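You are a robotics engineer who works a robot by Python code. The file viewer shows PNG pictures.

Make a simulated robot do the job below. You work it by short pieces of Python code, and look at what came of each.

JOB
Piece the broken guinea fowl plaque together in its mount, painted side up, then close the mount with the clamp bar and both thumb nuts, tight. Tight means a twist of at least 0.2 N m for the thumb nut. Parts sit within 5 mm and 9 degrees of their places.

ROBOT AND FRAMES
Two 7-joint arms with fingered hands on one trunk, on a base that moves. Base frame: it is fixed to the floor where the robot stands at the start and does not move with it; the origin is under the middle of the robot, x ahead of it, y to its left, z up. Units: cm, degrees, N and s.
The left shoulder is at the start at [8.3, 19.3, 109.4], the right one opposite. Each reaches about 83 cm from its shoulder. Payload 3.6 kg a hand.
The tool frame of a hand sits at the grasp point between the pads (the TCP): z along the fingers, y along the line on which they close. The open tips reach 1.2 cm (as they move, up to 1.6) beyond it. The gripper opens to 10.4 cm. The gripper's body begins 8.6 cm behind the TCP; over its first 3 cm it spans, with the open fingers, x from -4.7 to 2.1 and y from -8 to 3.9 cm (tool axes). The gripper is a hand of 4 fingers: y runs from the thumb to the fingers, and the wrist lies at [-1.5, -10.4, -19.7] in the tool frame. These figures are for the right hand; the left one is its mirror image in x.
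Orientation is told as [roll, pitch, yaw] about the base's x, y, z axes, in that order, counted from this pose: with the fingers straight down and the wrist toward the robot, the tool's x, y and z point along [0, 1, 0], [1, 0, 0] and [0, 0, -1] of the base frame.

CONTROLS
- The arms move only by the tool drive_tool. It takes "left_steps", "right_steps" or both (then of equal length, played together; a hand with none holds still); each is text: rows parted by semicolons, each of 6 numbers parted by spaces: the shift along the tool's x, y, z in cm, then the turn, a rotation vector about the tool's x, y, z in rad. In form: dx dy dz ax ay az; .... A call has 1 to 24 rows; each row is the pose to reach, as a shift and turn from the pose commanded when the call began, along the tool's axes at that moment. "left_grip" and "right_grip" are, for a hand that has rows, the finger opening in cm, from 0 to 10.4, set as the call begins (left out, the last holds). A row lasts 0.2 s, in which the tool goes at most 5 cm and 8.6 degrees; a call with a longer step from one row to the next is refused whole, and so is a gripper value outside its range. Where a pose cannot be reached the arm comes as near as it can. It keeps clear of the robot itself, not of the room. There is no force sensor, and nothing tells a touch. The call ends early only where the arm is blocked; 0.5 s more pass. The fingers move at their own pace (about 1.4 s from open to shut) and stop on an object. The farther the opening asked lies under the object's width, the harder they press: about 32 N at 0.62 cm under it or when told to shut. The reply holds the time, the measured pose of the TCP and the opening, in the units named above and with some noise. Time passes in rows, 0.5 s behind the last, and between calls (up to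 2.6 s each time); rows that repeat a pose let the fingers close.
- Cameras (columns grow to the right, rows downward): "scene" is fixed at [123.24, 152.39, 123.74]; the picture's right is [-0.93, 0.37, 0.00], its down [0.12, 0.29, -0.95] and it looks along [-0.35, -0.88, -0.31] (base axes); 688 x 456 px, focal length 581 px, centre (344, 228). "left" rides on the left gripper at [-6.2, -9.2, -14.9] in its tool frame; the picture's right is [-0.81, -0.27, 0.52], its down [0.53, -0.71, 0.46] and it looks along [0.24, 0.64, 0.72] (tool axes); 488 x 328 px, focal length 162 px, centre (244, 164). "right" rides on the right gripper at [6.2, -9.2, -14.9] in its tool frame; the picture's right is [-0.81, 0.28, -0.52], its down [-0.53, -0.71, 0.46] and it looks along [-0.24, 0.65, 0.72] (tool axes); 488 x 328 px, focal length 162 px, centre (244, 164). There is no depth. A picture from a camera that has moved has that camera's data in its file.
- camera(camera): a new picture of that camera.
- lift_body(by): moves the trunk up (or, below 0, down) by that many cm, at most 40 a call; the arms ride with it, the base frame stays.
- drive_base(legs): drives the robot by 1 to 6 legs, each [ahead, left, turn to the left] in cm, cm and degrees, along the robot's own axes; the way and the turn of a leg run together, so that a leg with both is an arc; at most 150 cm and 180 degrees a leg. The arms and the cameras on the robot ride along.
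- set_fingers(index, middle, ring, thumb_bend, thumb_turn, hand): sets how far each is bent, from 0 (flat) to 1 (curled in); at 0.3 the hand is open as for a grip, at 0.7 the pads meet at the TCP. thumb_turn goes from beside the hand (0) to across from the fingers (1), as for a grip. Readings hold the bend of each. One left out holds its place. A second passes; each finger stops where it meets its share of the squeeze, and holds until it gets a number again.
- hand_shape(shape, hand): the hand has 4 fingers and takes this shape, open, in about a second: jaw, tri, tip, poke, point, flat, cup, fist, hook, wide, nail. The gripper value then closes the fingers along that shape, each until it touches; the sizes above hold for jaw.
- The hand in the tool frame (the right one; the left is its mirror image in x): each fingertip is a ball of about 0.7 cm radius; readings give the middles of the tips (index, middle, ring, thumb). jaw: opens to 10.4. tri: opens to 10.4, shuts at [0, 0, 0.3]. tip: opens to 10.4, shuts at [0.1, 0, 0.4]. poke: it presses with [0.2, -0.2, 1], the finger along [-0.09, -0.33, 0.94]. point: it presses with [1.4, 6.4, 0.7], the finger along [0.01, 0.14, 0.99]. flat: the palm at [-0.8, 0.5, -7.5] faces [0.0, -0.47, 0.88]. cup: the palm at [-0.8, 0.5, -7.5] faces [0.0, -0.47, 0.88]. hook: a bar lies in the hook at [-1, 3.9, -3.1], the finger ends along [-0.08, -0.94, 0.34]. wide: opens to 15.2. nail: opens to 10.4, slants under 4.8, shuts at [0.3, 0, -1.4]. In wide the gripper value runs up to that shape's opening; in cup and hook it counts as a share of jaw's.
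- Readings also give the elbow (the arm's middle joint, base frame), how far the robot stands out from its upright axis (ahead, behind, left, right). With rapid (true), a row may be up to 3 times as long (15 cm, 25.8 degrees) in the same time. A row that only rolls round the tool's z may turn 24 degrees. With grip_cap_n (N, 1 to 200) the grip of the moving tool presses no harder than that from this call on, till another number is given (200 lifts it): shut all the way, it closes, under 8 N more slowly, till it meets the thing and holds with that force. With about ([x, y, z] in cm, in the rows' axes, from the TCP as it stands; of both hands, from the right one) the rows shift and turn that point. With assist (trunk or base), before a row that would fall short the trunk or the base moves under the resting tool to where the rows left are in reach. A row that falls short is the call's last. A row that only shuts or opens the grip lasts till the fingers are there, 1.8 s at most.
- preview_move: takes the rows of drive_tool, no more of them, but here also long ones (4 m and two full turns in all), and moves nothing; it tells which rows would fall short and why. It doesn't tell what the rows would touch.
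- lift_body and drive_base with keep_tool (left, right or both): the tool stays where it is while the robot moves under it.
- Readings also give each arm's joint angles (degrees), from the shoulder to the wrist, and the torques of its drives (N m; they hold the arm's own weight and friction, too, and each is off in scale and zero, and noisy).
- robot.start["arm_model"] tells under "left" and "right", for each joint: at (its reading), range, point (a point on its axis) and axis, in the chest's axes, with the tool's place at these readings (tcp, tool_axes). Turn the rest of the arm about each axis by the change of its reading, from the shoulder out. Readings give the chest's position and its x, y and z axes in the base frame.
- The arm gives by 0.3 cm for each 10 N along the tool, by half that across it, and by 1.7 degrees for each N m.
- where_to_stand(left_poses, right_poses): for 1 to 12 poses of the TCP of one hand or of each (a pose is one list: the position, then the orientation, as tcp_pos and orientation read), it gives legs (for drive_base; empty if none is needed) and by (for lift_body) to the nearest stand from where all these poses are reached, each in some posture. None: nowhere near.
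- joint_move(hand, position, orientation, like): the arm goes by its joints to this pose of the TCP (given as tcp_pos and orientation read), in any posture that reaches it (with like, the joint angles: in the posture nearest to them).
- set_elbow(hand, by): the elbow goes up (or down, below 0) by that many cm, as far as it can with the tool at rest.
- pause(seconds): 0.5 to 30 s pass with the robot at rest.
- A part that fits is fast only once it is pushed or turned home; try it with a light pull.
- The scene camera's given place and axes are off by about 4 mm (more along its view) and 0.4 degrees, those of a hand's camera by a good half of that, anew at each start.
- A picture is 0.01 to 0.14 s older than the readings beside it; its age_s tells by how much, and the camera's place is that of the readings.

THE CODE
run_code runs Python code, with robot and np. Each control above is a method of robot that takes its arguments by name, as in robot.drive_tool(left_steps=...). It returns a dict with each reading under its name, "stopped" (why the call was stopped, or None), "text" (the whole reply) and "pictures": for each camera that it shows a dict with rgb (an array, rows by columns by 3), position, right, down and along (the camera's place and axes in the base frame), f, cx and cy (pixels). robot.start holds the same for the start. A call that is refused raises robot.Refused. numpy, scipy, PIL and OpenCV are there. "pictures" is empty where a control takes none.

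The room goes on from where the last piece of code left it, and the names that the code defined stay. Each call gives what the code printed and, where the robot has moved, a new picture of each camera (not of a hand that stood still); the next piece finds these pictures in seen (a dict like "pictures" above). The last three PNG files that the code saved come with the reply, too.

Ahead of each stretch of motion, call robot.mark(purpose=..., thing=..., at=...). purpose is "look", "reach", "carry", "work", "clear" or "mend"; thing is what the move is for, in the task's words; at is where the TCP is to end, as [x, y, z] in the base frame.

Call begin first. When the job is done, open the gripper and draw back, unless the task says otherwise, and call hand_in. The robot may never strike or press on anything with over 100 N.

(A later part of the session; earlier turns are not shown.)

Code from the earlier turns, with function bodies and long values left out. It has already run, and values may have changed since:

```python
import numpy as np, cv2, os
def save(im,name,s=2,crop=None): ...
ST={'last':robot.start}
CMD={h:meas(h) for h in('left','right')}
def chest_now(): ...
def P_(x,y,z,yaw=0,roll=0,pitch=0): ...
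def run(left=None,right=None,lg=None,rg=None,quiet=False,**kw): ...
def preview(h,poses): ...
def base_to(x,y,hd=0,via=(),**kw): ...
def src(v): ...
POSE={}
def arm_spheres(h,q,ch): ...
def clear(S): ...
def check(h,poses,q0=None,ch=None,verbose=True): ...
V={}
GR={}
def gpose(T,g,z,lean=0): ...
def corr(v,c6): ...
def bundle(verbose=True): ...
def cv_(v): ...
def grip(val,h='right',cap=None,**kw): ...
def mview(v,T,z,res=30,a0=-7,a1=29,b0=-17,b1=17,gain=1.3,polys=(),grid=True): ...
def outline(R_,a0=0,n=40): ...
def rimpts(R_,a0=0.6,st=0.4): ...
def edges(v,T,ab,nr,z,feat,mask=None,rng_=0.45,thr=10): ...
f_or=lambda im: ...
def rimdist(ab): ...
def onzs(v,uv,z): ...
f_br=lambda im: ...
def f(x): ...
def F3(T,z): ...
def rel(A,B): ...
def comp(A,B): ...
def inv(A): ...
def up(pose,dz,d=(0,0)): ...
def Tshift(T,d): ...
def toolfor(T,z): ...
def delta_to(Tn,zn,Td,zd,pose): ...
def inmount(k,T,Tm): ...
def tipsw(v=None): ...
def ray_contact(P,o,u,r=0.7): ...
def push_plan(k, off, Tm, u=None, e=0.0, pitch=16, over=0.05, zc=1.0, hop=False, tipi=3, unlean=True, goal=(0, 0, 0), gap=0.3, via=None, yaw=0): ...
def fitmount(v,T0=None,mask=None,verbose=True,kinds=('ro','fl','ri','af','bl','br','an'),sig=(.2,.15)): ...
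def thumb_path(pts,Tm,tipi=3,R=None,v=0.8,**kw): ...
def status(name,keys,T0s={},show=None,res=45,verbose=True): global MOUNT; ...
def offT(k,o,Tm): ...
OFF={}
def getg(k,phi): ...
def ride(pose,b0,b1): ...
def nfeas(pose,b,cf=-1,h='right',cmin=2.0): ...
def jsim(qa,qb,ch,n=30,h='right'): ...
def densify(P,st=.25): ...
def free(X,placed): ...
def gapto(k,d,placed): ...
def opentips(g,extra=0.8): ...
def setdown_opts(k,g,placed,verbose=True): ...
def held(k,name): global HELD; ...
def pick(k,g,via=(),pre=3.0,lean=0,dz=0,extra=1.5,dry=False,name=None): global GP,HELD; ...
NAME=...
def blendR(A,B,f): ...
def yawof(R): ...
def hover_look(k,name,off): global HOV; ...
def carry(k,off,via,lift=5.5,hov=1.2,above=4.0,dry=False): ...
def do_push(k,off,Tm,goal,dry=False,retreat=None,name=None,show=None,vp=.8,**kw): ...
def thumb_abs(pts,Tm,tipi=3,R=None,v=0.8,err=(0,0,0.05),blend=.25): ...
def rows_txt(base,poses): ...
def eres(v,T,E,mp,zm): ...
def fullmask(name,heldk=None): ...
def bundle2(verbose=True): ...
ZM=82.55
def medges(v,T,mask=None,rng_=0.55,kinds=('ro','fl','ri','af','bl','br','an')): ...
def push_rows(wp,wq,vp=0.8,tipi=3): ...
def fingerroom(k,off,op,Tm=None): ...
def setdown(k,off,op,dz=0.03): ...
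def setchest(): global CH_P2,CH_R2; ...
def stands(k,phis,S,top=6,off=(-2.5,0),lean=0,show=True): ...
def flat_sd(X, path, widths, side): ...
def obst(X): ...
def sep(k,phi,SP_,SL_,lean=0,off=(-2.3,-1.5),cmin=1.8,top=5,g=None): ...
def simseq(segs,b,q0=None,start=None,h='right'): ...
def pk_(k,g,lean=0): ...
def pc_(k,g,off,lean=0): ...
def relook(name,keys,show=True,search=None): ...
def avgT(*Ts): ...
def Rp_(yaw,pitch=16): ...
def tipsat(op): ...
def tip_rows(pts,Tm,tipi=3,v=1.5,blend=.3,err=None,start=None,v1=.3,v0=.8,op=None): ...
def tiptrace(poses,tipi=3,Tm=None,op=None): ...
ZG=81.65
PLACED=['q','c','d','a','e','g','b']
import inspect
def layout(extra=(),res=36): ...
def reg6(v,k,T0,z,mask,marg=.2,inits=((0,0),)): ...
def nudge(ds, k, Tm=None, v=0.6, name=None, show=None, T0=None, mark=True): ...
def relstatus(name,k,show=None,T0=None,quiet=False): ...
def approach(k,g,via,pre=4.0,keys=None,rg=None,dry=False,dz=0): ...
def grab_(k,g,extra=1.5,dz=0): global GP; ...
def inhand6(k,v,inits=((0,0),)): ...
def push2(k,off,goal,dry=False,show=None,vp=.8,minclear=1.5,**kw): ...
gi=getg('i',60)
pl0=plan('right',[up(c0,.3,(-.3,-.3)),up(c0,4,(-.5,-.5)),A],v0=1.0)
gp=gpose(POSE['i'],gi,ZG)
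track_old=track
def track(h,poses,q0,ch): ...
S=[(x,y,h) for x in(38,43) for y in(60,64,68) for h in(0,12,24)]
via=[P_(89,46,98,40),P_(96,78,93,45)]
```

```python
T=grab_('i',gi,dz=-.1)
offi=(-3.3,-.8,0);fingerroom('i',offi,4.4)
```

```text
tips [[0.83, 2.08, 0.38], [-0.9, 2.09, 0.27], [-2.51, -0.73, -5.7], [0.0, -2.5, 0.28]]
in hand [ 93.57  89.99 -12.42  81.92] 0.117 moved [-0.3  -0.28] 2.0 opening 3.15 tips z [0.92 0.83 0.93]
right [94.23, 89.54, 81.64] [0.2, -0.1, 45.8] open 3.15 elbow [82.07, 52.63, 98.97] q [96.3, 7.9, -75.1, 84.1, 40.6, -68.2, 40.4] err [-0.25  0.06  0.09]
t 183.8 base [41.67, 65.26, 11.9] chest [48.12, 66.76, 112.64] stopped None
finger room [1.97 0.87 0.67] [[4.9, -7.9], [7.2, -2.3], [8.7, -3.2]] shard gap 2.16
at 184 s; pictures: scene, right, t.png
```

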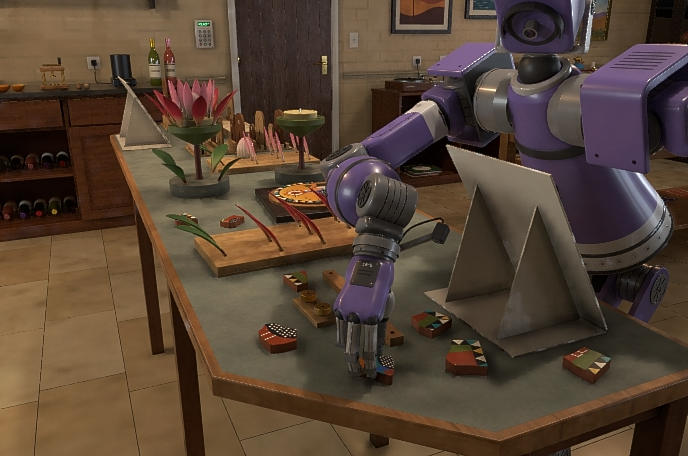

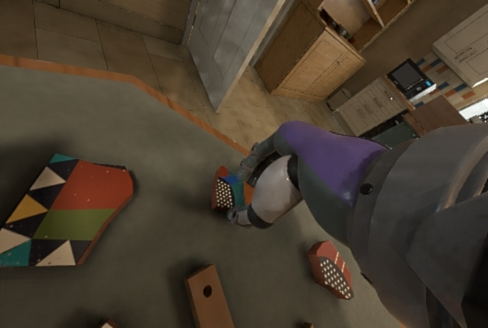

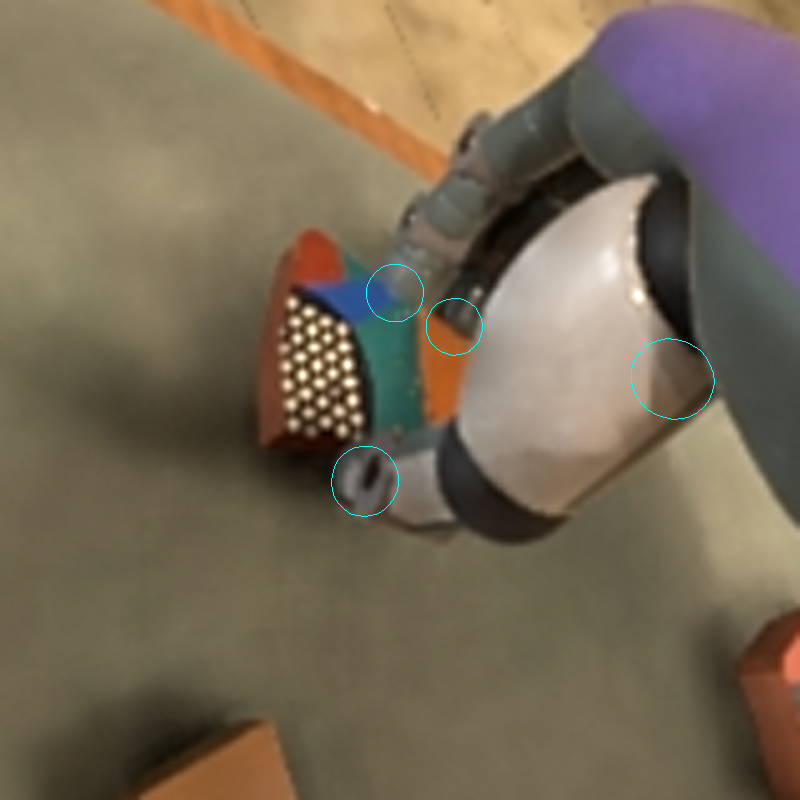

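```python
print(clear(arm_spheres('right',ST['last']['right_joint angles'],chest_now())[0][15:]))
offi=(-3.1,-.7,0);fingerroom('i',offi,4.3)
via=[(95,76,94,45),(89,48,98,48),(74,22,96.5,52)]
pl=carry('i',offi,via,lift=5.5,hov=1.9,above=6,dry=True);Q,E,cl=check('right',pl);print(cl)
if min(c[0] for c in cl[1:])>1.5 and 'every row' in preview('right',pl):
    carry('i',offi,via,lift=5.5,hov=1.9,above=6);x6,bot=inhand6('i',V['ih']);print((bot[:,2]-ZM).round(2),ST['last']['right_fingertips'])
```

```text
(2.9, 'petals', 4)
finger room [2.11 0.72 0.52] [[5.1, -7.7], [7.4, -2.3], [8.9, -3.2]] shard gap 2.04
check right rows 26 ikerr 0.02 minclear (2.8, 'mount', 14) row 25 end (2.8, 'mount', 14) q [ 109.  117. -106.   55.  146.  -87. -116.] elbow [ 48.  17. 113.]
every row is in reach set-down [67.01  2.8  83.75] 46 -> 55
check right rows 26 ikerr 0.02 minclear (2.8, 'mount', 14) row 25 end (2.8, 'mount', 14) q [ 109.  117. -106.   55.  146.  -87. -116.] elbow [ 48.  17. 113.]
[(4.3, 'table', 14), (7.2, 'card', 16), (8.0, 'card', 7), (8.9, 'card', 7), (9.4, 'card', 7), (8.9, 'card', 7), (8.7, 'card', 7), (10.2, 'card', 7), (11.3, 'petals', 14), (8.9, 'petals', 14), (8.1, 'petals', 14), (7.7, 'petals', 14), (7.0, 'petals', 14), (6.9, 'petals', 14), (7.6, 'petals', 14), (7.9, 'petals', 9), (7.8, 'petals', 10), (8.2, 'petals', 10), (9.3, 'petals', 10), (11.2, 'petals', 10), (10.3, 'mount', 14), (8.9, 'mount', 14), (7.7, 'A', 4), (5.2, 'A', 4), (4.0, 'mount', 14), (2.8, 'mount', 14)]
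check right rows 26 ikerr 0.02 minclear (2.8, 'mount', 14) row 25 end (2.8, 'mount', 14) q [ 109.  117. -106.   55.  146.  -87. -116.] elbow [ 48.  17. 113.]
every row is in reach set-down [67.01  2.8  83.75] 46 -> 55
right [66.67, 2.81, 85.36] [0.1, -0.3, 55.1] open 2.94 elbow [47.49, 18.05, 110.89] q [121.6, 119.1, -105.1, 55.3, 134.0, -90.8, -111.6] err [-0.34  0.01 -0.29]
t 189.8 base [41.67, 65.26, 11.9] chest [48.21, 66.59, 112.68] stopped None
mount [60.21  8.26 -3.02] {'ro': (102, -0.08), 'fl': (12, -0.04), 'bl': (55, -0.06), 'br': (42, -0.1)}
hover: pred [-3.02 -0.6  -0.1 ] seen [-3.04 -0.6  -0.56] 0.127 height 1.61 opening 2.94 want (-3.1, -0.7, 0)
    c [ 0.18 -0.11 -0.04] 0.02 was (0.08, -0.02, 0.1)
    d [ 0.18 -0.13  0.37] 0.06 was (0.02, 0.1, 0.3)
    e [ 0.31 -0.19  1.48] 0.05 was (0.08, 0, 1.7)
    b [ 0.28 -0.02 -0.79] 0.02 was (0.12, 0.05, -0.8)
    o [ 0.29 -0.08  2.47] 0.18 was (0.1, 0.02, 2.7)
pred [65.94  3.14] -3.1 85.64
0.193 [ 66.     3.3  -11.91  85.53 -17.25  -3.86]
[1.86 2.15 2.49 2.13 1.87 1.23 0.56 0.57] [[0.72, 2.1, 0.4], [-0.88, 2.01, 0.39], [-2.49, -0.38, -6.61], [0.0, -2.5, 0.28]]
at 190 s; pictures: scene, right, t.png
```

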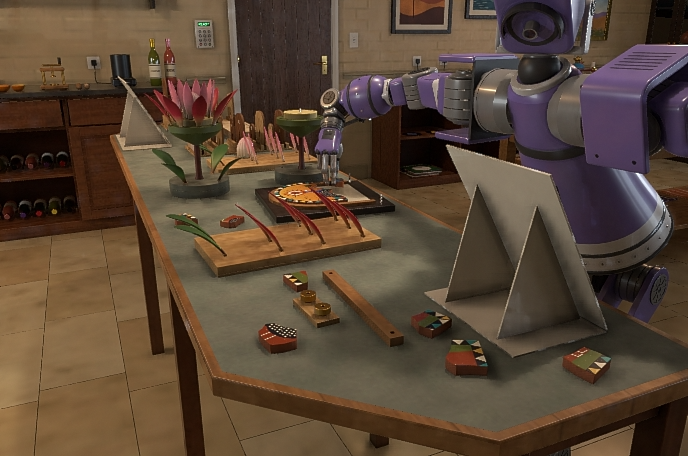

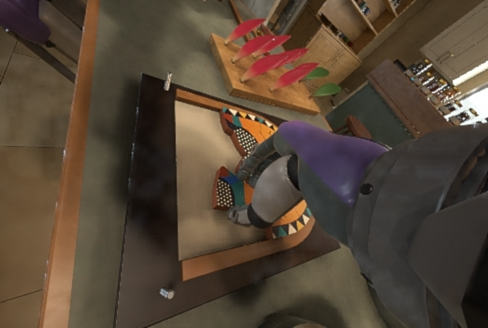

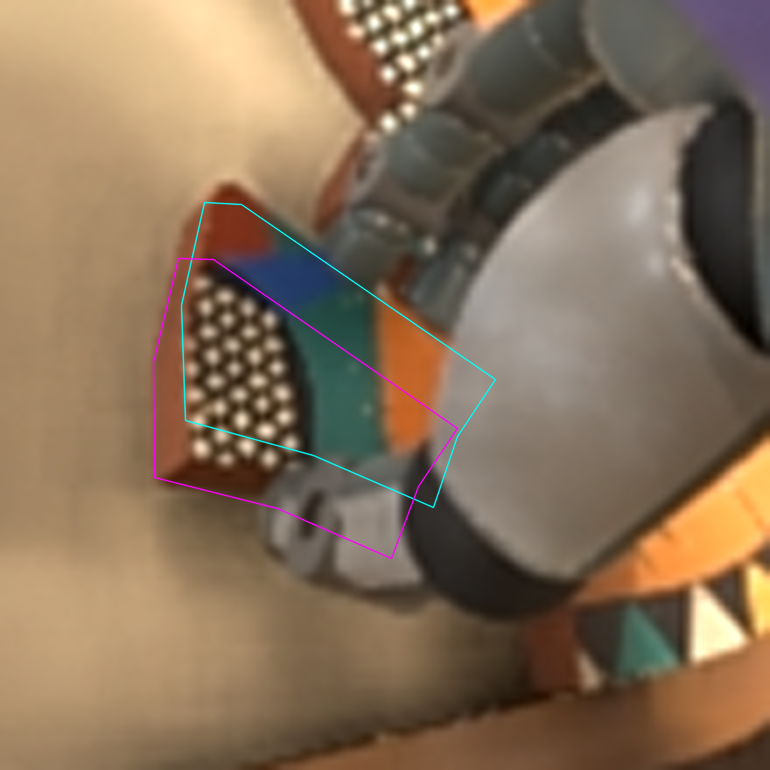

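```python
Tm,oi=setdown('i',offi,4.3,dz=-.08)
pl=push2('i',oi,(-1.1,-.25,0),dry=True,hop=True,yaw=-40)
```

```text
right [67.07, 2.73, 83.84] [0.0, -0.3, 55.7] open 2.94 elbow [48.12, 17.32, 110.17] q [124.1, 117.9, -109.2, 53.2, 134.3, -90.0, -113.8] err [ 0.12  0.01 -0.12]
t 190.9 base [41.67, 65.26, 11.9] chest [48.21, 66.6, 112.68] stopped None
tips [[0.85, 2.86, 0.38], [-0.91, 2.76, 0.38], [-2.51, -0.73, -5.73], [0.04, -3.06, 0.3]]
mount [60.71  8.4  -3.23] {'ro': (97, 0.02), 'fl': (12, -0.01), 'bl': (57, 0.06), 'br': (41, 0.02)}
i [-3.3  -0.77  0.41] 0.096
tips [[5.03, -7.89, 0.99], [7.4, -2.41, 0.93], [8.86, -3.41, 0.93]]
push i ball [ 2.62 -5.71] -> [ 4.95 -5.13] contact angle -17 thumb now [ 5.08 -7.86] err [ 0.1   0.02 -0.12]
check right rows 16 ikerr 0.02 minclear (0.5, 'mount', 14) row 9 end (0.5, 'mount', 14) q [ 121.  136. -111.   75.  153.  -59.  -93.] elbow [ 39.  21. 111.]
every row is in reach
{'table': 4.1, 'mount': 0.5, 'A': 3.5, 'B': 17.3, 'petals': 19.6, 'card': 17.1}
[[5.0, -7.9, 3.0], [7.4, -2.4, 2.9], [8.8, -3.4, 2.9]]
[[4.6, -7.6, 3.0], [7.5, -2.4, 3.1], [8.8, -3.5, 3.2]]
[[4.1, -7.3, 3.0], [7.6, -2.4, 3.4], [8.8, -3.7, 3.4]]
[[3.7, -6.9, 3.0], [7.6, -2.5, 3.6], [8.7, -3.9, 3.7]]
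[[3.2, -6.6, 3.0], [7.6, -2.7, 3.9], [8.5, -4.2, 3.9]]
[[2.8, -6.3, 3.0], [7.6, -2.9, 4.1], [8.3, -4.5, 4.1]]
[[2.4, -6.0, 3.0], [7.4, -3.1, 4.3], [8.0, -4.7, 4.3]]
[[2.2, -5.8, 3.0], [7.3, -3.2, 4.5], [7.8, -4.9, 4.4]]
[[2.2, -5.8, 1.8], [7.3, -3.2, 3.2], [7.8, -4.9, 3.2]]
[[2.2, -5.8, 1.0], [7.3, -3.2, 2.4], [7.8, -4.9, 2.4]]
[[2.8, -5.7, 1.0], [8.0, -3.0, 2.4], [8.5, -4.7, 2.4]]
[[3.5, -5.5, 1.0], [8.7, -2.9, 2.4], [9.2, -4.6, 2.4]]
[[4.1, -5.3, 1.0], [9.3, -2.7, 2.4], [9.8, -4.4, 2.4]]
[[4.6, -5.2, 1.0], [9.7, -2.6, 2.4], [10.2, -4.3, 2.4]]
[[4.9, -5.2, 1.0], [10.0, -2.6, 2.4], [10.5, -4.2, 2.4]]
[[4.9, -5.2, 1.0], [10.0, -2.6, 2.4], [10.5, -4.2, 2.4]]
at 192 s; pictures: scene, right
```

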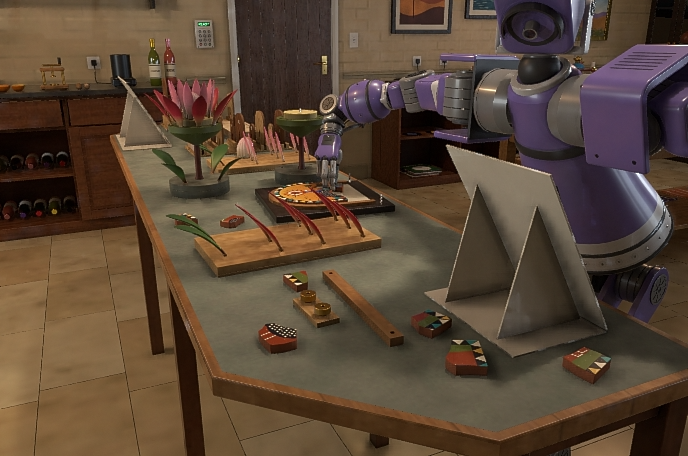

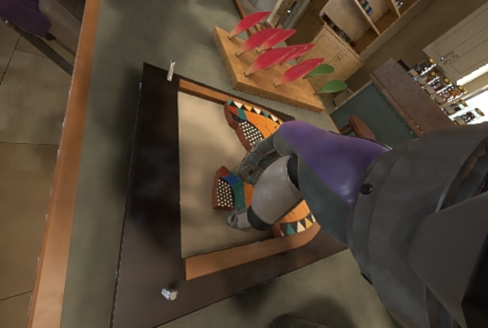

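```python
s_=inspect.getsource(push_plan).replace("err=(pm+Rm@tl)-(pc+Rc@tl)","err=((pm+Rm@tl)-(pc+Rc@tl))*.35");exec(s_);SRC={'push_plan':s_}
Tr,o=push2('i',oi,(-1.1,-.25,0),hop=True,yaw=-35,pitch=18)
```

```text
push i ball [ 2.62 -5.71] -> [ 4.95 -5.13] contact angle -17 thumb now [ 5.01 -7.88] err [ 0.04  0.01 -0.04]
check right rows 15 ikerr 0.02 minclear (0.3, 'mount', 14) row 8 end (0.3, 'mount', 14) q [ 127.  135. -111.   70.  152.  -67.  -96.] elbow [ 39.  21. 109.]
every row is in reach
{'table': 3.9, 'mount': 0.3, 'A': 3.5, 'B': 17.6, 'petals': 19.6, 'card': 17.1}
right [67.92, 3.96, 84.54] [0.1, -18.0, 20.7] open 4.27 elbow [39.02, 21.11, 106.76] q [133.6, 136.7, -108.1, 69.5, 142.2, -69.9, -91.1] err [-0.01  0.05 -0.13]
t 195.3 base [41.67, 65.26, 11.9] chest [48.22, 66.59, 112.68] stopped None
mount [60.38  8.38 -3.18] {'ro': (91, -0.04), 'fl': (31, 0.01), 'af': (3, 0.05), 'bl': (58, 0.05), 'br': (37, 0.0)}
frame from neighbours [60.19  8.24 -2.91]
  q rel [0.05 0.03 0.45] rim [-0.14 -0.01  0.72] 0.24 was [0.1  0.03 0.  ]
  d rel [0.   0.04 0.45] rim [-0.21 -0.02  0.72] 0.1 was [0.02 0.1  0.3 ]
  a rel [-0.03  0.12  2.3 ] rim [-0.22  0.05  2.57] 0.11 was [0.   0.15 2.2 ]
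  e rel [ 0.14 -0.03  1.39] rim [-0.08 -0.12  1.66] 0.04 was [0.08 0.   1.7 ]
  o rel [0.12 0.06 2.27] rim [-0.08 -0.03  2.53] 0.19 was [0.1  0.02 2.7 ]
  m rel [-0.05  0.11  1.3 ] rim [-0.22  0.02  1.57] 0.09 was [-0.03  0.08  1.3 ]
  i rel [-0.94 -0.03  5.89] rim [-1.1  -0.13  6.15] 0.14 was [9 9 9]
thumb [ 5.34 -4.98] 0.76
at 195 s; pictures: scene, right, o1.png
```

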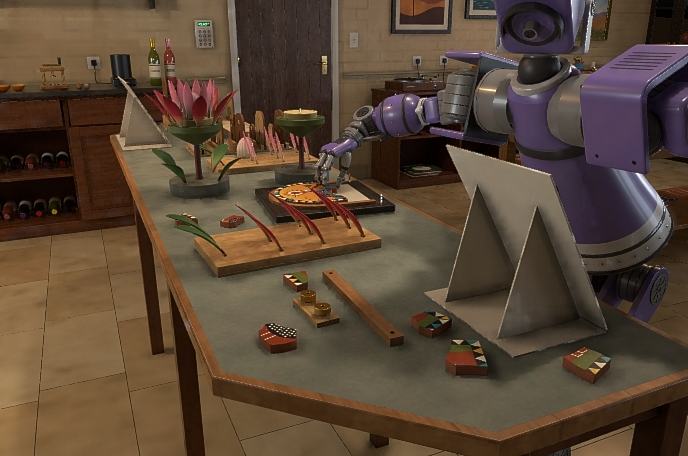

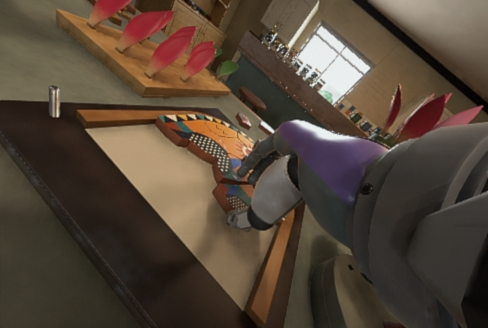

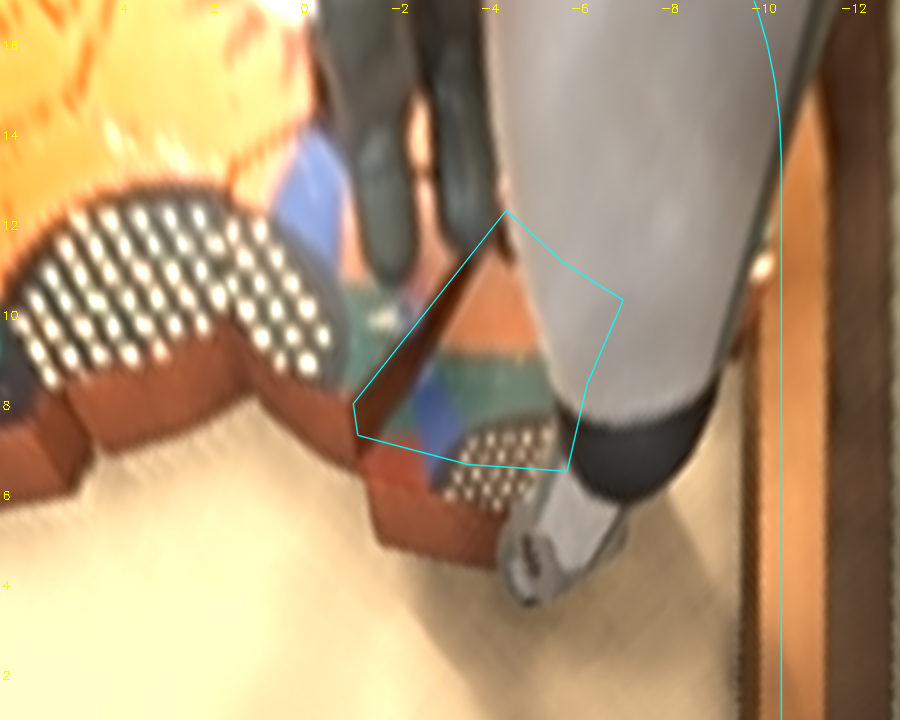

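```python
Tr,o=nudge([(-.3,.35),(-.25,1.1),(1.08,1.25)],'i',T0=(0,0,1.5),v=.7)
```

```text
right [69.24, 5.15, 84.51] [0.1, -18.0, 20.7] open 4.27 elbow [38.84, 21.43, 106.41] q [133.6, 137.3, -108.4, 73.7, 141.4, -67.0, -89.1] err [ 0.16  0.05 -0.16]
t 196.7 base [41.67, 65.26, 11.9] chest [48.21, 66.6, 112.68] stopped None
mount [60.6   8.22 -3.14] {'ro': (97, -0.01), 'fl': (31, 0.03), 'af': (5, 0.0), 'bl': (56, 0.07), 'br': (34, 0.05)}
frame from neighbours [60.34  8.2  -3.08]
  q rel [0.1  0.03 0.07] rim [-0.17  0.02  0.13] 0.14 was [0.1  0.03 0.  ]
  d rel [0.06 0.03 0.97] rim [-0.21  0.01  1.03] 0.09 was [0.02 0.1  0.3 ]
  a rel [0.01 0.06 5.12] rim [-0.25  0.04  5.18] 0.26 was [0.   0.15 2.2 ]
  e rel [ 0.13 -0.05  1.63] rim [-0.14 -0.08  1.69] 0.03 was [0.08 0.   1.7 ]
  b rel [0.06 0.14 2.37] rim [-0.19  0.12  2.43] 0.04 was [ 0.12  0.05 -0.8 ]
  o rel [0.12 0.03 2.53] rim [-0.14  0.    2.59] 0.14 was [0.1  0.02 2.7 ]
  m rel [-0.04  0.06  0.97] rim [-0.3   0.03  1.02] 0.08 was [-0.03  0.08  1.3 ]
  i rel [ 0.22 -0.07  2.18] rim [-0.04 -0.09  2.24] 0.09 was [9 9 9]
thumb [ 6.46 -3.67] 0.73
at 197 s; pictures: scene, right, o1.png
```

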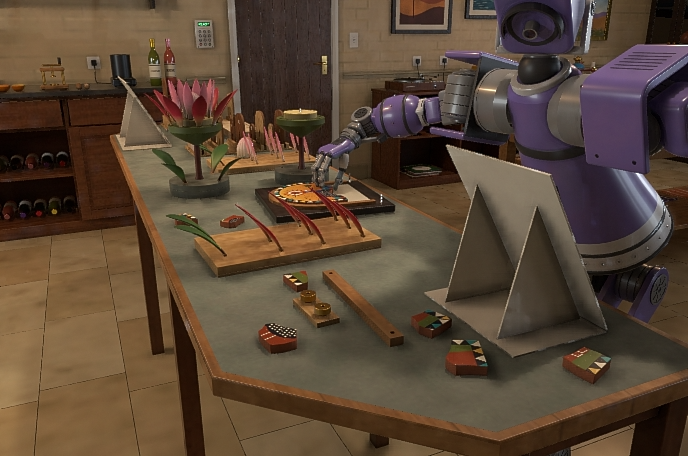

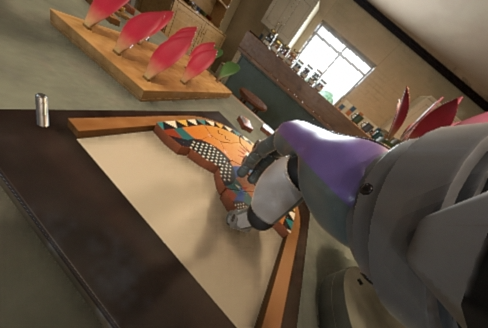

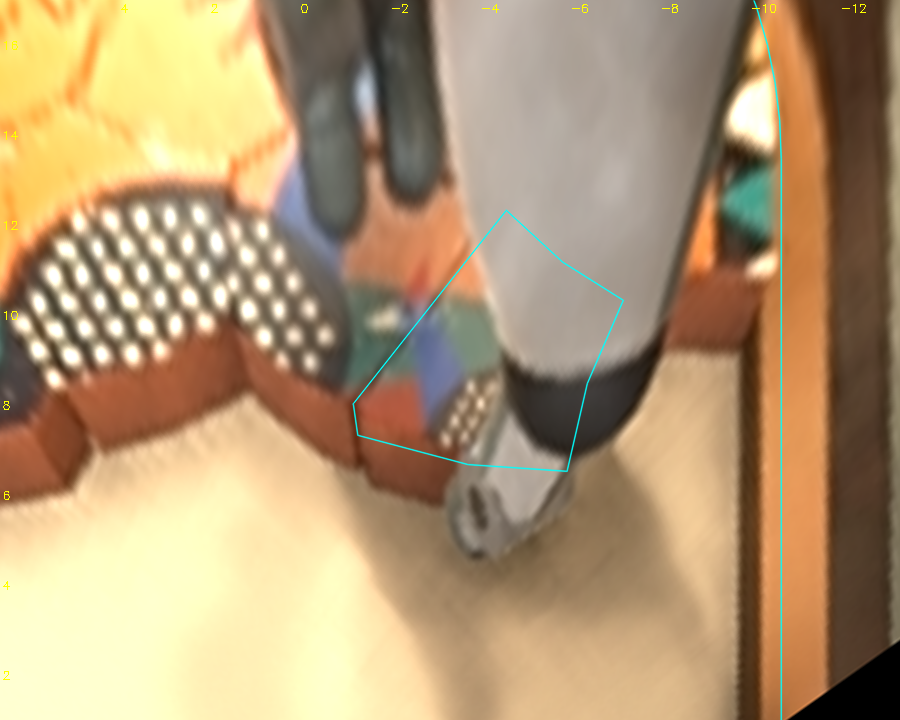

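```python
PLACED.append('i');OFF['i']=(.18,-.07,2.2)
for phi in(0,6): g=getg('n',phi);print(g['t'],g['ang'],g['tips'].round(1).tolist());setdown_opts('n',g,PLACED)
gn=getg('n',0)
c0=CMD['right']
via=[up(c0,.3,(-.4,0)),up(c0,4,(-.6,0)),P_(90,8,90,-30)]
pl=approach('n',gn,via,pre=4.5,dry=True);Q,E,cl=check('right',pl)
gp=gpose(POSE['n'],gn,ZG);sd=pc_('n',gn,(-3.4,.7))
simseq([('down',[gp]),('carry',[up(gp,5),P_(90,6,90,-35),sd[0],sd[1]]),('push',[(sd[1][0]+[0,0,1],Rp_(-3,15)),(sd[1][0]+[3,-.7,1],Rp_(-3,15))])],ST['last']['robot x, y, heading'],Q[-1],pl[-1]);
```

```text
-0.2999999999999998 [-5. 13.  0.] [[4.1, -8.7], [11.2, -7.8], [11.5, -9.6]]
n 0 open 6.8 (dir,s,gap@1,contact angle,thumb room,centre a) [(-10.0, 4.3, 0.05, 0.0, 2.0, 3.4), (-5.0, 3.0, 0.14, -5.0, 1.7, 4.7)]
-0.2999999999999998 [-11.   7.  -6.] [[4.1, -9.1], [11.2, -7.5], [11.4, -9.2]]
n 6 open 6.7 (dir,s,gap@1,contact angle,thumb room,centre a) [(-10.0, 6.4, 0.05, 0.0, 2.0, 1.4), (-5.0, 4.5, 0.14, -5.0, 1.7, 3.2)]
check right rows 15 ikerr 0.02 minclear (1.9, 'mount', 14) row 0 end (6.9, 'table', 14) q [-36. 140. -12.  48. 135. -38.  71.] elbow [ 80.  33. 118.]
every row is in reach
[(1.9, 'mount', 14), (4.5, 'mount', 14), (4.9, 'mount', 14), (5.3, 'mount', 14), (5.8, 'mount', 14), (6.2, 'mount', 14), (6.6, 'mount', 14), (7.0, 'mount', 14), (6.7, 'mount', 14), (7.1, 'mount', 14), (8.8, 'table', 14), (8.1, 'table', 14), (7.6, 'table', 14), (7.2, 'table', 14), (6.9, 'table', 14)]
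check right rows 15 ikerr 0.02 minclear (1.9, 'mount', 14) row 0 end (6.9, 'table', 14) q [-36. 140. -12.  48. 135. -38.  71.] elbow [ 80.  33. 118.]
down    check right rows 3 ikerr 0.0 minclear (2.4, 'table', 14) row 2 end (2.4, 'table', 14) q [-44. 143. -17.  45. 147. -33.  69.] elbow [ 82.  34. 115.]
         margins [ 22.   4. 129.  43.  17.  80. 103.] min elbow z 115 min|q6| 33.0
carry   check right rows 14 ikerr 0.01 minclear (0.9, 'mount', 14) row 13 end (0.9, 'mount', 14) q [ 110.  137. -109.   80.  142.  -44.  -69.] elbow [ 39.  21. 115.]
         margins [ 26.   4.  38.  45.  16.  67. 101.] min elbow z 115 min|q6| 17.0
push    check right rows 5 ikerr 0.02 minclear (0.6, 'mount', 14) row 3 end (0.6, 'mount', 14) q [ 123.  139. -110.   77.  148.  -46.  -79.] elbow [ 37.  22. 110.]
         margins [47.  5. 37. 64. 15. 69. 92.] min elbow z 110 min|q6| 43.0
at 197 s; pictures: scene
```

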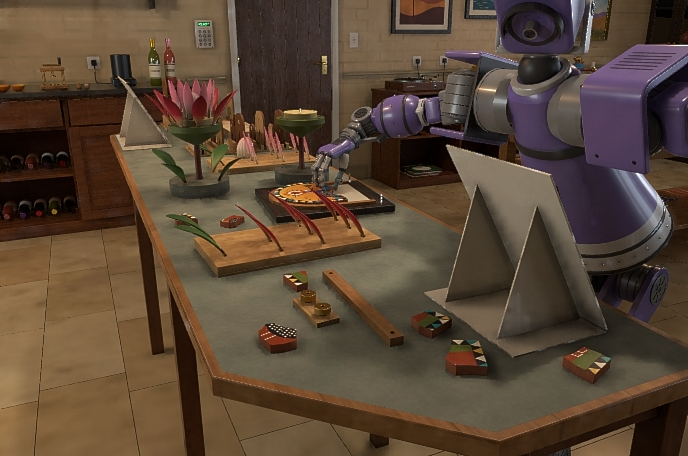

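```python
B=ST['last']['robot x, y, heading']
for via in([P_(78,10,93,15),P_(96,12,93,-25)],[P_(76,10,95,0),P_(94,12,95,-40)],[P_(80,14,92,15),P_(100,14,92,-20)]):
    print('--')
    q,cur=simseq([('reach',[up(c0,.3,(-.4,0)),up(c0,4,(-.6,0))]+via+[up(gp,4.5),gp]),('carry',[up(gp,5)]+via[::-1]+[sd[0],sd[1]])],B,None,c0)
fingerroom_=None
for off in[(-3.0,.3),(-3.3,.45),(-3.6,.55),(-4,.6)]:
    tips,op=opentips(gn,.7);print(off,(free(tips+np.array(off),PLACED)-.7).round(2),round(gapto('n',np.array(off),PLACED),2))
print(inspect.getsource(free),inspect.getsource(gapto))
```

```text
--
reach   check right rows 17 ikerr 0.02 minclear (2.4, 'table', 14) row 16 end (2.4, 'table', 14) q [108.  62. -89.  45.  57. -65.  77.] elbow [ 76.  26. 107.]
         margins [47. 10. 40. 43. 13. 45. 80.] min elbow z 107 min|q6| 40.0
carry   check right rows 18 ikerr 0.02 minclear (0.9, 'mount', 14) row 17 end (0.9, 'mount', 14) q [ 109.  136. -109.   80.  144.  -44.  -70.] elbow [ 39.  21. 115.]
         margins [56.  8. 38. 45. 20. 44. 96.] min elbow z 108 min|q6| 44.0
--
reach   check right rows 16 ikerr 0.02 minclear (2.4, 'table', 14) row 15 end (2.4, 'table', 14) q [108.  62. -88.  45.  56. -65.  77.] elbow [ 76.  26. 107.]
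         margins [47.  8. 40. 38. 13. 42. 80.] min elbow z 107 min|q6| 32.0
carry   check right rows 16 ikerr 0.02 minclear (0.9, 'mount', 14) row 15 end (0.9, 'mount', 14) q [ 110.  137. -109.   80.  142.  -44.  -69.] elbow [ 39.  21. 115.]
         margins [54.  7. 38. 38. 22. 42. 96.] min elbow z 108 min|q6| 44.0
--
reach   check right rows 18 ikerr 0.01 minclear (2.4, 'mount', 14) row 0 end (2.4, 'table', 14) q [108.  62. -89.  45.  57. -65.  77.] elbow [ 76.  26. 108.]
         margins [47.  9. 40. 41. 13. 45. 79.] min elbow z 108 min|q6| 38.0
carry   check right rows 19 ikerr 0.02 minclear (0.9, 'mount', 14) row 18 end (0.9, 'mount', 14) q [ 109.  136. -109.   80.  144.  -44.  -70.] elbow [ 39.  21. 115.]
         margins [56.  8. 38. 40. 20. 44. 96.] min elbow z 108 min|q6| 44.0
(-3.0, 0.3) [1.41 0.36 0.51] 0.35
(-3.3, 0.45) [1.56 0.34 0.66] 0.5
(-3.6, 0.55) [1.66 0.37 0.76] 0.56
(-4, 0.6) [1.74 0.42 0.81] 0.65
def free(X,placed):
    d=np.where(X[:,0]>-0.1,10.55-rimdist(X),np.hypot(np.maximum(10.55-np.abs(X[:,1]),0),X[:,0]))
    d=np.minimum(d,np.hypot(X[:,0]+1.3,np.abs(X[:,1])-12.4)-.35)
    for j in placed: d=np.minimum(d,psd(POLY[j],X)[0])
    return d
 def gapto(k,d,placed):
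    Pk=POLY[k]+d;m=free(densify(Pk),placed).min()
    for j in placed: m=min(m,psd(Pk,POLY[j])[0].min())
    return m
at 197 s; pictures: none, as the robot has not moved
```

```python
via=[up(c0,.3,(-.4,0)),up(c0,4,(-.6,0)),P_(78,10,93,15),P_(96,12,93,-25)]
approach('n',gn,via,pre=5.5,keys=['n','p'])
T=grab_('n',gn,dz=-.05)
```

```text
check right rows 17 ikerr 0.02 minclear (1.8, 'mount', 14) row 0 end (7.9, 'table', 14) q [114.  64. -87.  48.  54. -72.  74.] elbow [ 75.  25. 110.]
every row is in reach
right [108.46, 11.27, 87.04] [-0.1, 0.4, -70.2] open 4.24 elbow [78.76, 30.37, 118.02] q [-33.3, 133.4, 2.8, 48.1, 115.5, -44.8, 76.3] err [-0.17  0.02 -0.11]
t 200.7 base [41.67, 65.26, 11.9] chest [48.21, 66.59, 112.64] stopped None
n [108.95  11.4  -70.38  81.92] 0.021 change [ 0.06 -0.02  0.02]
p [ 98.29  16.94 153.27  81.92] 0.367 change [ 0.   -0.02  0.05]
tips [[0.93, 3.26, 0.38], [-0.86, 3.44, 0.44], [-2.46, -0.76, -6.14], [-0.06, -3.59, 0.29]]
in hand [108.92  11.59 -71.06  81.92] 0.063 moved [-0.02  0.19] -0.7 opening 5.29 tips z [0.71 0.57 0.51]
right [108.61, 11.27, 81.41] [0.0, 0.4, -70.2] open 5.29 elbow [79.98, 30.82, 113.89] q [-44.7, 133.8, 7.2, 42.7, 117.0, -41.0, 77.6] err [-0.08  0.04 -0.19]
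t 203.7 base [41.67, 65.26, 11.9] chest [48.22, 66.59, 112.63] stopped None
at 204 s; pictures: scene, right, o1.png, t.png
```

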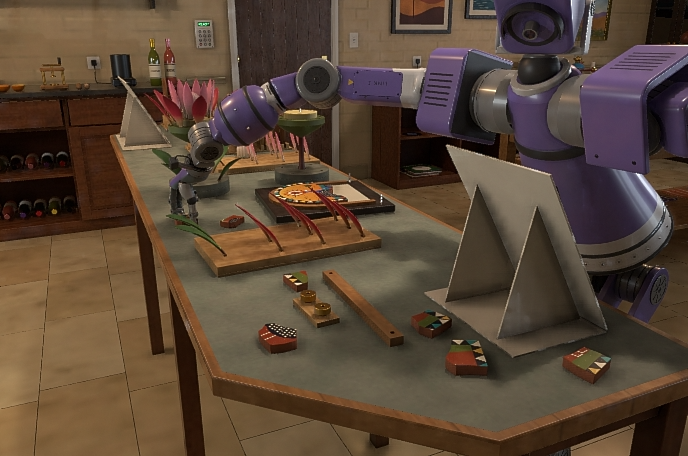

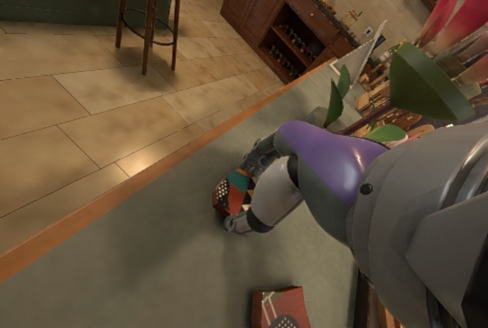

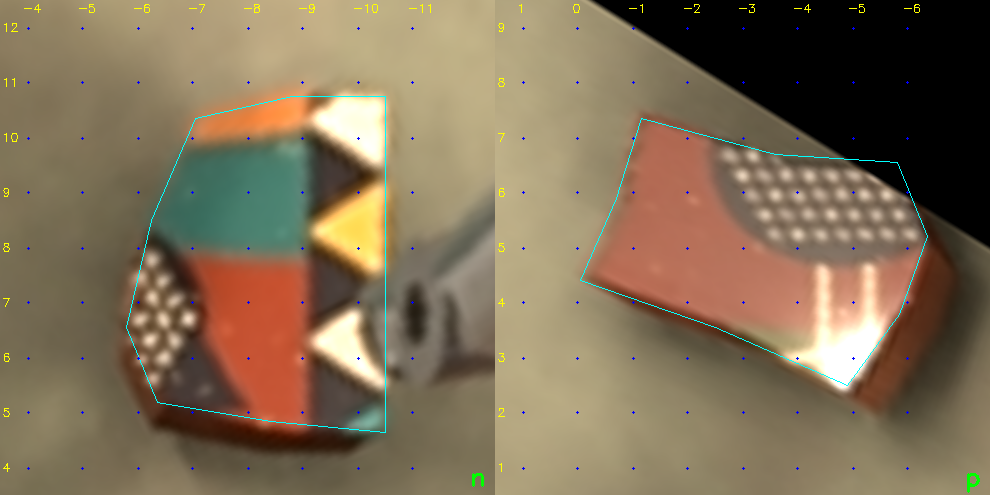

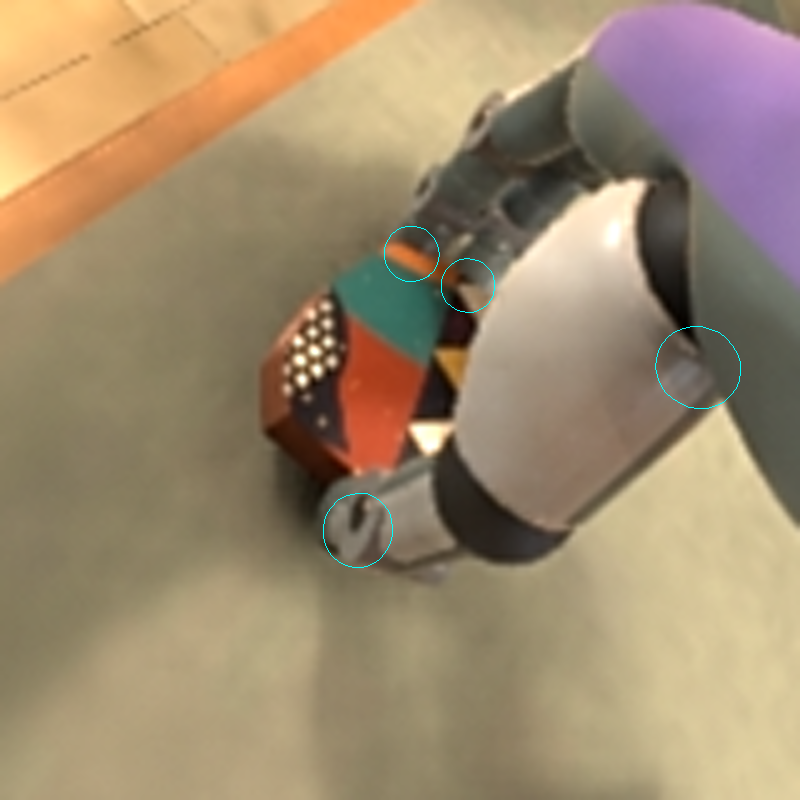

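```python
offn=(-3.5,.5,0);fingerroom('n',offn,6.2)
via=[(96,11,92,-28),(78,8,92,0)]
pl=carry('n',offn,via,lift=5,hov=1.9,above=5,dry=True)
def check2(pl):
    ch=chest_now();q0=ST['last']['right_joint angles'];mn=99
    for tr in(track,track_old):
        Q,E=tr('right',pl,q0,ch);oc={}
        for q in Q:
            S=arm_spheres('right',q,ch)[0]
            for n_,d in obst(S[:,:3]).items(): oc[n_]=min(oc.get(n_,99),round(float((d-S[:,3]).min()),1))
        print('ikerr',round(E.max(),2),oc,Q[-1].round(),'min|q6|',np.abs(Q[:,5]).min().round());mn=min(mn,min(v for n_,v in oc.items() if n_ not in('mount','table')))
    return mn
if check2(pl)>2 and 'every row' in preview('right',pl):
    carry('n',offn,via,lift=5,hov=1.9,above=5);x6,bot=inhand6('n',V['nh']);print((bot[:,2]-ZM).round(2),ST['last']['right_fingertips'])
```

```text
finger room [1.45 0.5  0.72] [[0.4, -8.4], [8.2, -7.4], [8.2, -9.1]] shard gap 0.55
check right rows 17 ikerr 0.02 minclear (2.7, 'mount', 14) row 16 end (2.7, 'mount', 14) q [ 108.  137. -106.   80.  142.  -47.  -68.] elbow [ 39.  21. 116.]
every row is in reach set-down [64.54 -0.2  83.52] -70 -> -2
ikerr 0.02 {'table': 4.3, 'mount': 2.7, 'A': 6.9, 'B': 9.8, 'petals': 9.7, 'card': 17.1} [ 108.  137. -106.   80.  142.  -47.  -68.] min|q6| 23.0
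ikerr 0.02 {'table': 4.3, 'mount': 2.7, 'A': 6.9, 'B': 9.8, 'petals': 9.6, 'card': 17.1} [ 114.  138. -104.   80.  133.  -50.  -63.] min|q6| 22.0
check right rows 17 ikerr 0.02 minclear (2.7, 'mount', 14) row 16 end (2.7, 'mount', 14) q [ 108.  137. -106.   80.  142.  -47.  -68.] elbow [ 39.  21. 116.]
every row is in reach set-down [64.54 -0.2  83.52] -70 -> -2
right [64.37, -0.2, 85.1] [0.5, 0.3, -2.1] open 5.23 elbow [38.07, 20.97, 113.26] q [115.5, 137.6, -104.6, 78.6, 133.0, -51.2, -63.6] err [-0.17  0.   -0.32]
t 207.6 base [41.67, 65.26, 11.9] chest [48.09, 66.67, 112.56] stopped None
mount [60.75  8.39 -3.14] {'ro': (82, -0.01), 'fl': (12, 0.02), 'af': (18, 0.02), 'bl': (47, 0.04), 'br': (11, 0.09)}
hover: pred [-3.77  0.45  0.18] seen [-3.69  0.3   0.78] 0.15 height 1.58 opening 5.23 want (-3.5, 0.5, 0)
    q [-0.01 -0.07 -0.11] 0.04 was (0.1, 0.03, 0)
    c [-0.07 -0.15 -0.31] 0.05 was (0.08, -0.02, 0.1)
    d [-0.08  0.04  0.5 ] 0.03 was (0.02, 0.1, 0.3)
    a [-0.14  0.05  1.99] 0.03 was (0, 0.15, 2.2)
    e [-0.06 -0.06  1.39] 0.02 was (0.08, 0, 1.7)
    g [ 0.01 -0.22 -0.27] 0.02 was (0.12, -0.1, 0)
    b [ 0.1  -0.1   2.49] 0.26 was (0.12, 0.05, -0.8)
    o [-0.07 -0.01  2.67] 0.06 was (0.1, 0.02, 2.7)
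    m [-0.24  0.01  1.23] 0.02 was (-0.03, 0.08, 1.3)
    i [ 0.01 -0.12  2.66] 0.15 was (0.18, -0.07, 2.2)
pred [64.19  0.21] -3.0 85.61
0.138 [64.19  0.09 -2.49 85.75 -0.91  1.46]
[1.63 1.65 1.67 1.83 1.79 1.75 1.71 1.66] [[0.89, 3.15, 0.44], [-0.86, 3.44, 0.44], [-2.48, -0.52, -6.45], [-0.06, -3.59, 0.29]]
at 208 s; pictures: scene, right, t.png
```

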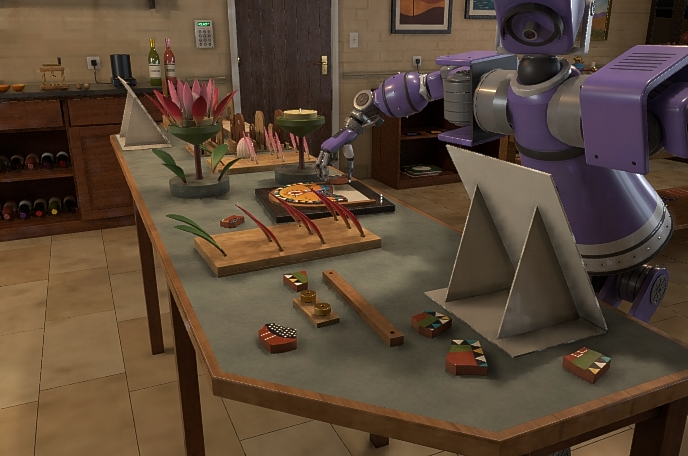

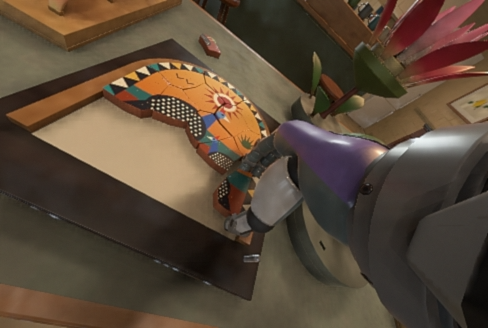

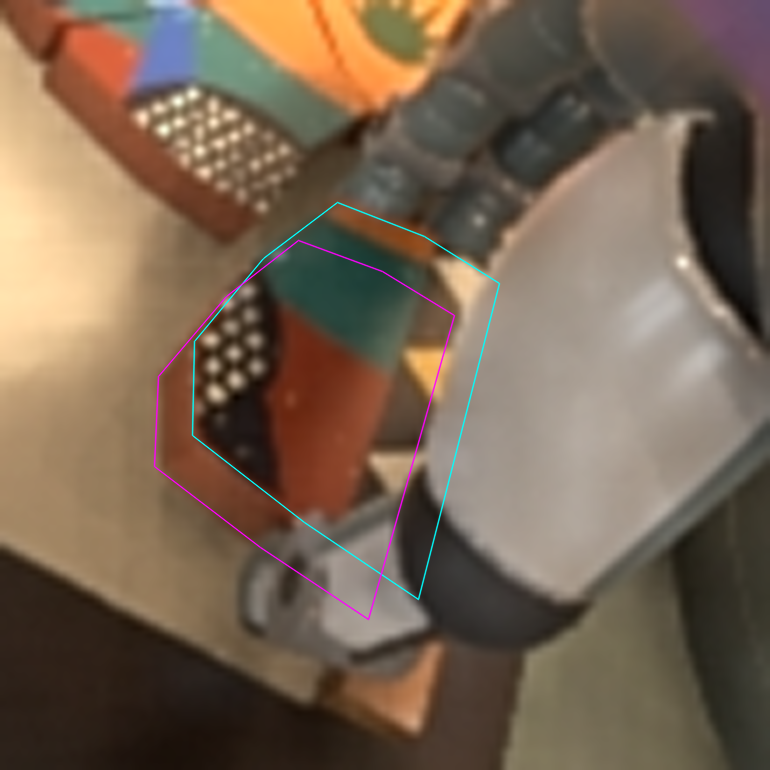

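```python
Tm,on=setdown('n',offn,6.2,dz=-.05)
pl=push2('n',on,(-1.0,.12,0),dry=True,hop=False,yaw=0,pitch=14)
```

```text
right [64.66, -0.05, 83.59] [0.0, 0.5, -3.2] open 5.23 elbow [37.77, 20.96, 112.51] q [116.5, 137.4, -106.9, 79.6, 132.0, -48.1, -62.6] err [-0.08 -0.03 -0.2 ]
t 208.6 base [41.67, 65.26, 11.9] chest [48.09, 66.67, 112.56] stopped None
tips [[0.85, 3.79, 0.36], [-0.86, 3.86, 0.4], [-2.43, -0.62, -5.93], [0.0, -3.87, 0.25]]
mount [60.6   8.42 -3.15] {'ro': (83, -0.02), 'fl': (12, 0.02), 'af': (18, 0.03), 'bl': (45, 0.02), 'br': (11, 0.06)}
n [-3.44  0.5  -0.54] 0.155
tips [[0.65, -8.23, 0.82], [8.31, -7.38, 0.65], [8.38, -9.09, 0.61]]
push n ball [ 0.79 -7.41] -> [ 3.37 -7.84] contact angle -1 thumb now [ 0.65 -8.16] err [-0.03 -0.01 -0.07]
check right rows 10 ikerr 0.0 minclear (0.6, 'mount', 14) row 3 end (0.6, 'mount', 14) q [ 118.  139. -111.   80.  153.  -43.  -81.] elbow [ 37.  22. 112.]
every row is in reach
{'table': 4.2, 'mount': 0.6, 'A': 6.7, 'B': 16.6, 'petals': 22.9, 'card': 17.0}
[[0.7, -8.1, 1.0], [8.3, -7.3, 1.4], [8.4, -9.0, 1.4]]
[[0.7, -8.1, 0.9], [8.2, -7.3, 2.1], [8.3, -9.0, 2.1]]
[[0.7, -8.1, 0.9], [8.2, -7.3, 2.6], [8.2, -9.0, 2.6]]
[[0.5, -7.3, 0.9], [7.9, -6.5, 2.7], [8.0, -8.2, 2.6]]
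[[1.2, -7.5, 0.9], [8.6, -6.6, 2.7], [8.7, -8.3, 2.6]]
[[1.9, -7.6, 0.9], [9.4, -6.7, 2.7], [9.5, -8.4, 2.6]]
[[2.6, -7.7, 0.9], [10.0, -6.8, 2.7], [10.1, -8.5, 2.6]]
[[3.1, -7.8, 0.9], [10.5, -6.9, 2.7], [10.6, -8.6, 2.6]]
[[3.4, -7.8, 0.9], [10.9, -7.0, 2.7], [10.9, -8.7, 2.6]]
[[3.4, -7.8, 0.9], [10.9, -7.0, 2.7], [10.9, -8.7, 2.6]]
at 210 s; pictures: scene, right
```

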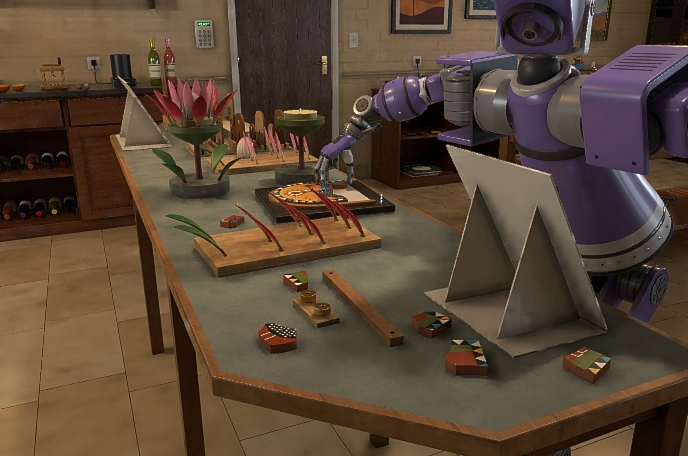

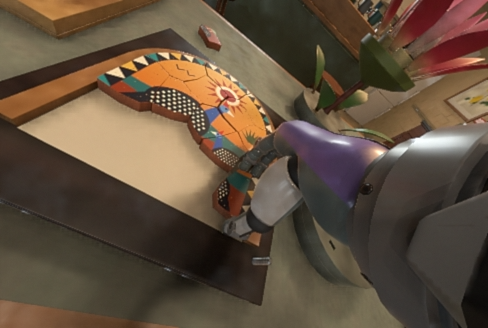

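```python
Tr,o=push2('n',on,(.1,-.03,0),hop=False,yaw=0,pitch=13,over=.18,vp=.7)
```

```text
push n ball [ 0.78 -7.43] -> [ 4.49 -8.01] contact angle -2 thumb now [ 0.65 -8.16] err [-0.03 -0.01 -0.07]
check right rows 12 ikerr 0.0 minclear (0.7, 'mount', 14) row 2 end (0.7, 'mount', 14) q [ 117.  137. -111.   79.  153.  -42.  -79.] elbow [ 38.  21. 112.]
every row is in reach
{'table': 4.3, 'mount': 0.7, 'A': 6.7, 'B': 15.4, 'petals': 22.9, 'card': 17.0}
right [68.4, -0.03, 84.44] [0.3, -13.1, -3.1] open 6.42 elbow [37.08, 21.93, 108.13] q [128.4, 139.9, -107.0, 78.9, 134.9, -47.6, -68.9] err [-0.03  0.04 -0.14]
t 212.4 base [41.67, 65.26, 11.9] chest [48.09, 66.68, 112.56] stopped None
mount [60.72  8.35 -2.68] {'ro': (71, 0.02), 'fl': (12, 0.06), 'af': (13, 0.09), 'bl': (38, 0.07), 'br': (16, 0.1)}
frame from neighbours [60.54  8.38 -3.15]
  q rel [0.12 0.04 0.19] rim [-0.05 -0.12 -0.28] 0.06 was [0.1  0.03 0.  ]
  c rel [ 0.09 -0.05 -0.78] rim [-0.14 -0.19 -1.25] 0.08 was [ 0.08 -0.02  0.1 ]
  d rel [0.04 0.15 0.72] rim [-0.09  0.03  0.25] 0.04 was [0.02 0.1  0.3 ]
  a rel [-0.    0.15  2.32] rim [-0.17  0.04  1.85] 0.05 was [0.   0.15 2.2 ]
  e rel [0.05 0.04 1.57] rim [-0.06 -0.02  1.1 ] 0.03 was [0.08 0.   1.7 ]
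  g rel [ 0.15 -0.13 -0.1 ] rim [-0.06 -0.24 -0.57] 0.04 was [ 0.12 -0.1   0.  ]
  b rel [ 0.18 -0.   -0.26] rim [-0.07 -0.1  -0.73] 0.16 was [ 0.12  0.05 -0.8 ]
  o rel [0.05 0.09 2.7 ] rim [-0.1   0.01  2.23] 0.08 was [0.1  0.02 2.7 ]
  m rel [-0.11  0.09  1.24] rim [-0.3   0.02  0.77] 0.03 was [-0.03  0.08  1.3 ]
  i rel [ 0.16 -0.03  2.77] rim [-0.06 -0.08  2.3 ] 0.21 was [ 0.18 -0.07  2.2 ]
thumb [ 4.48 -7.95] 0.75
at 212 s; pictures: scene, right, o1.png
```

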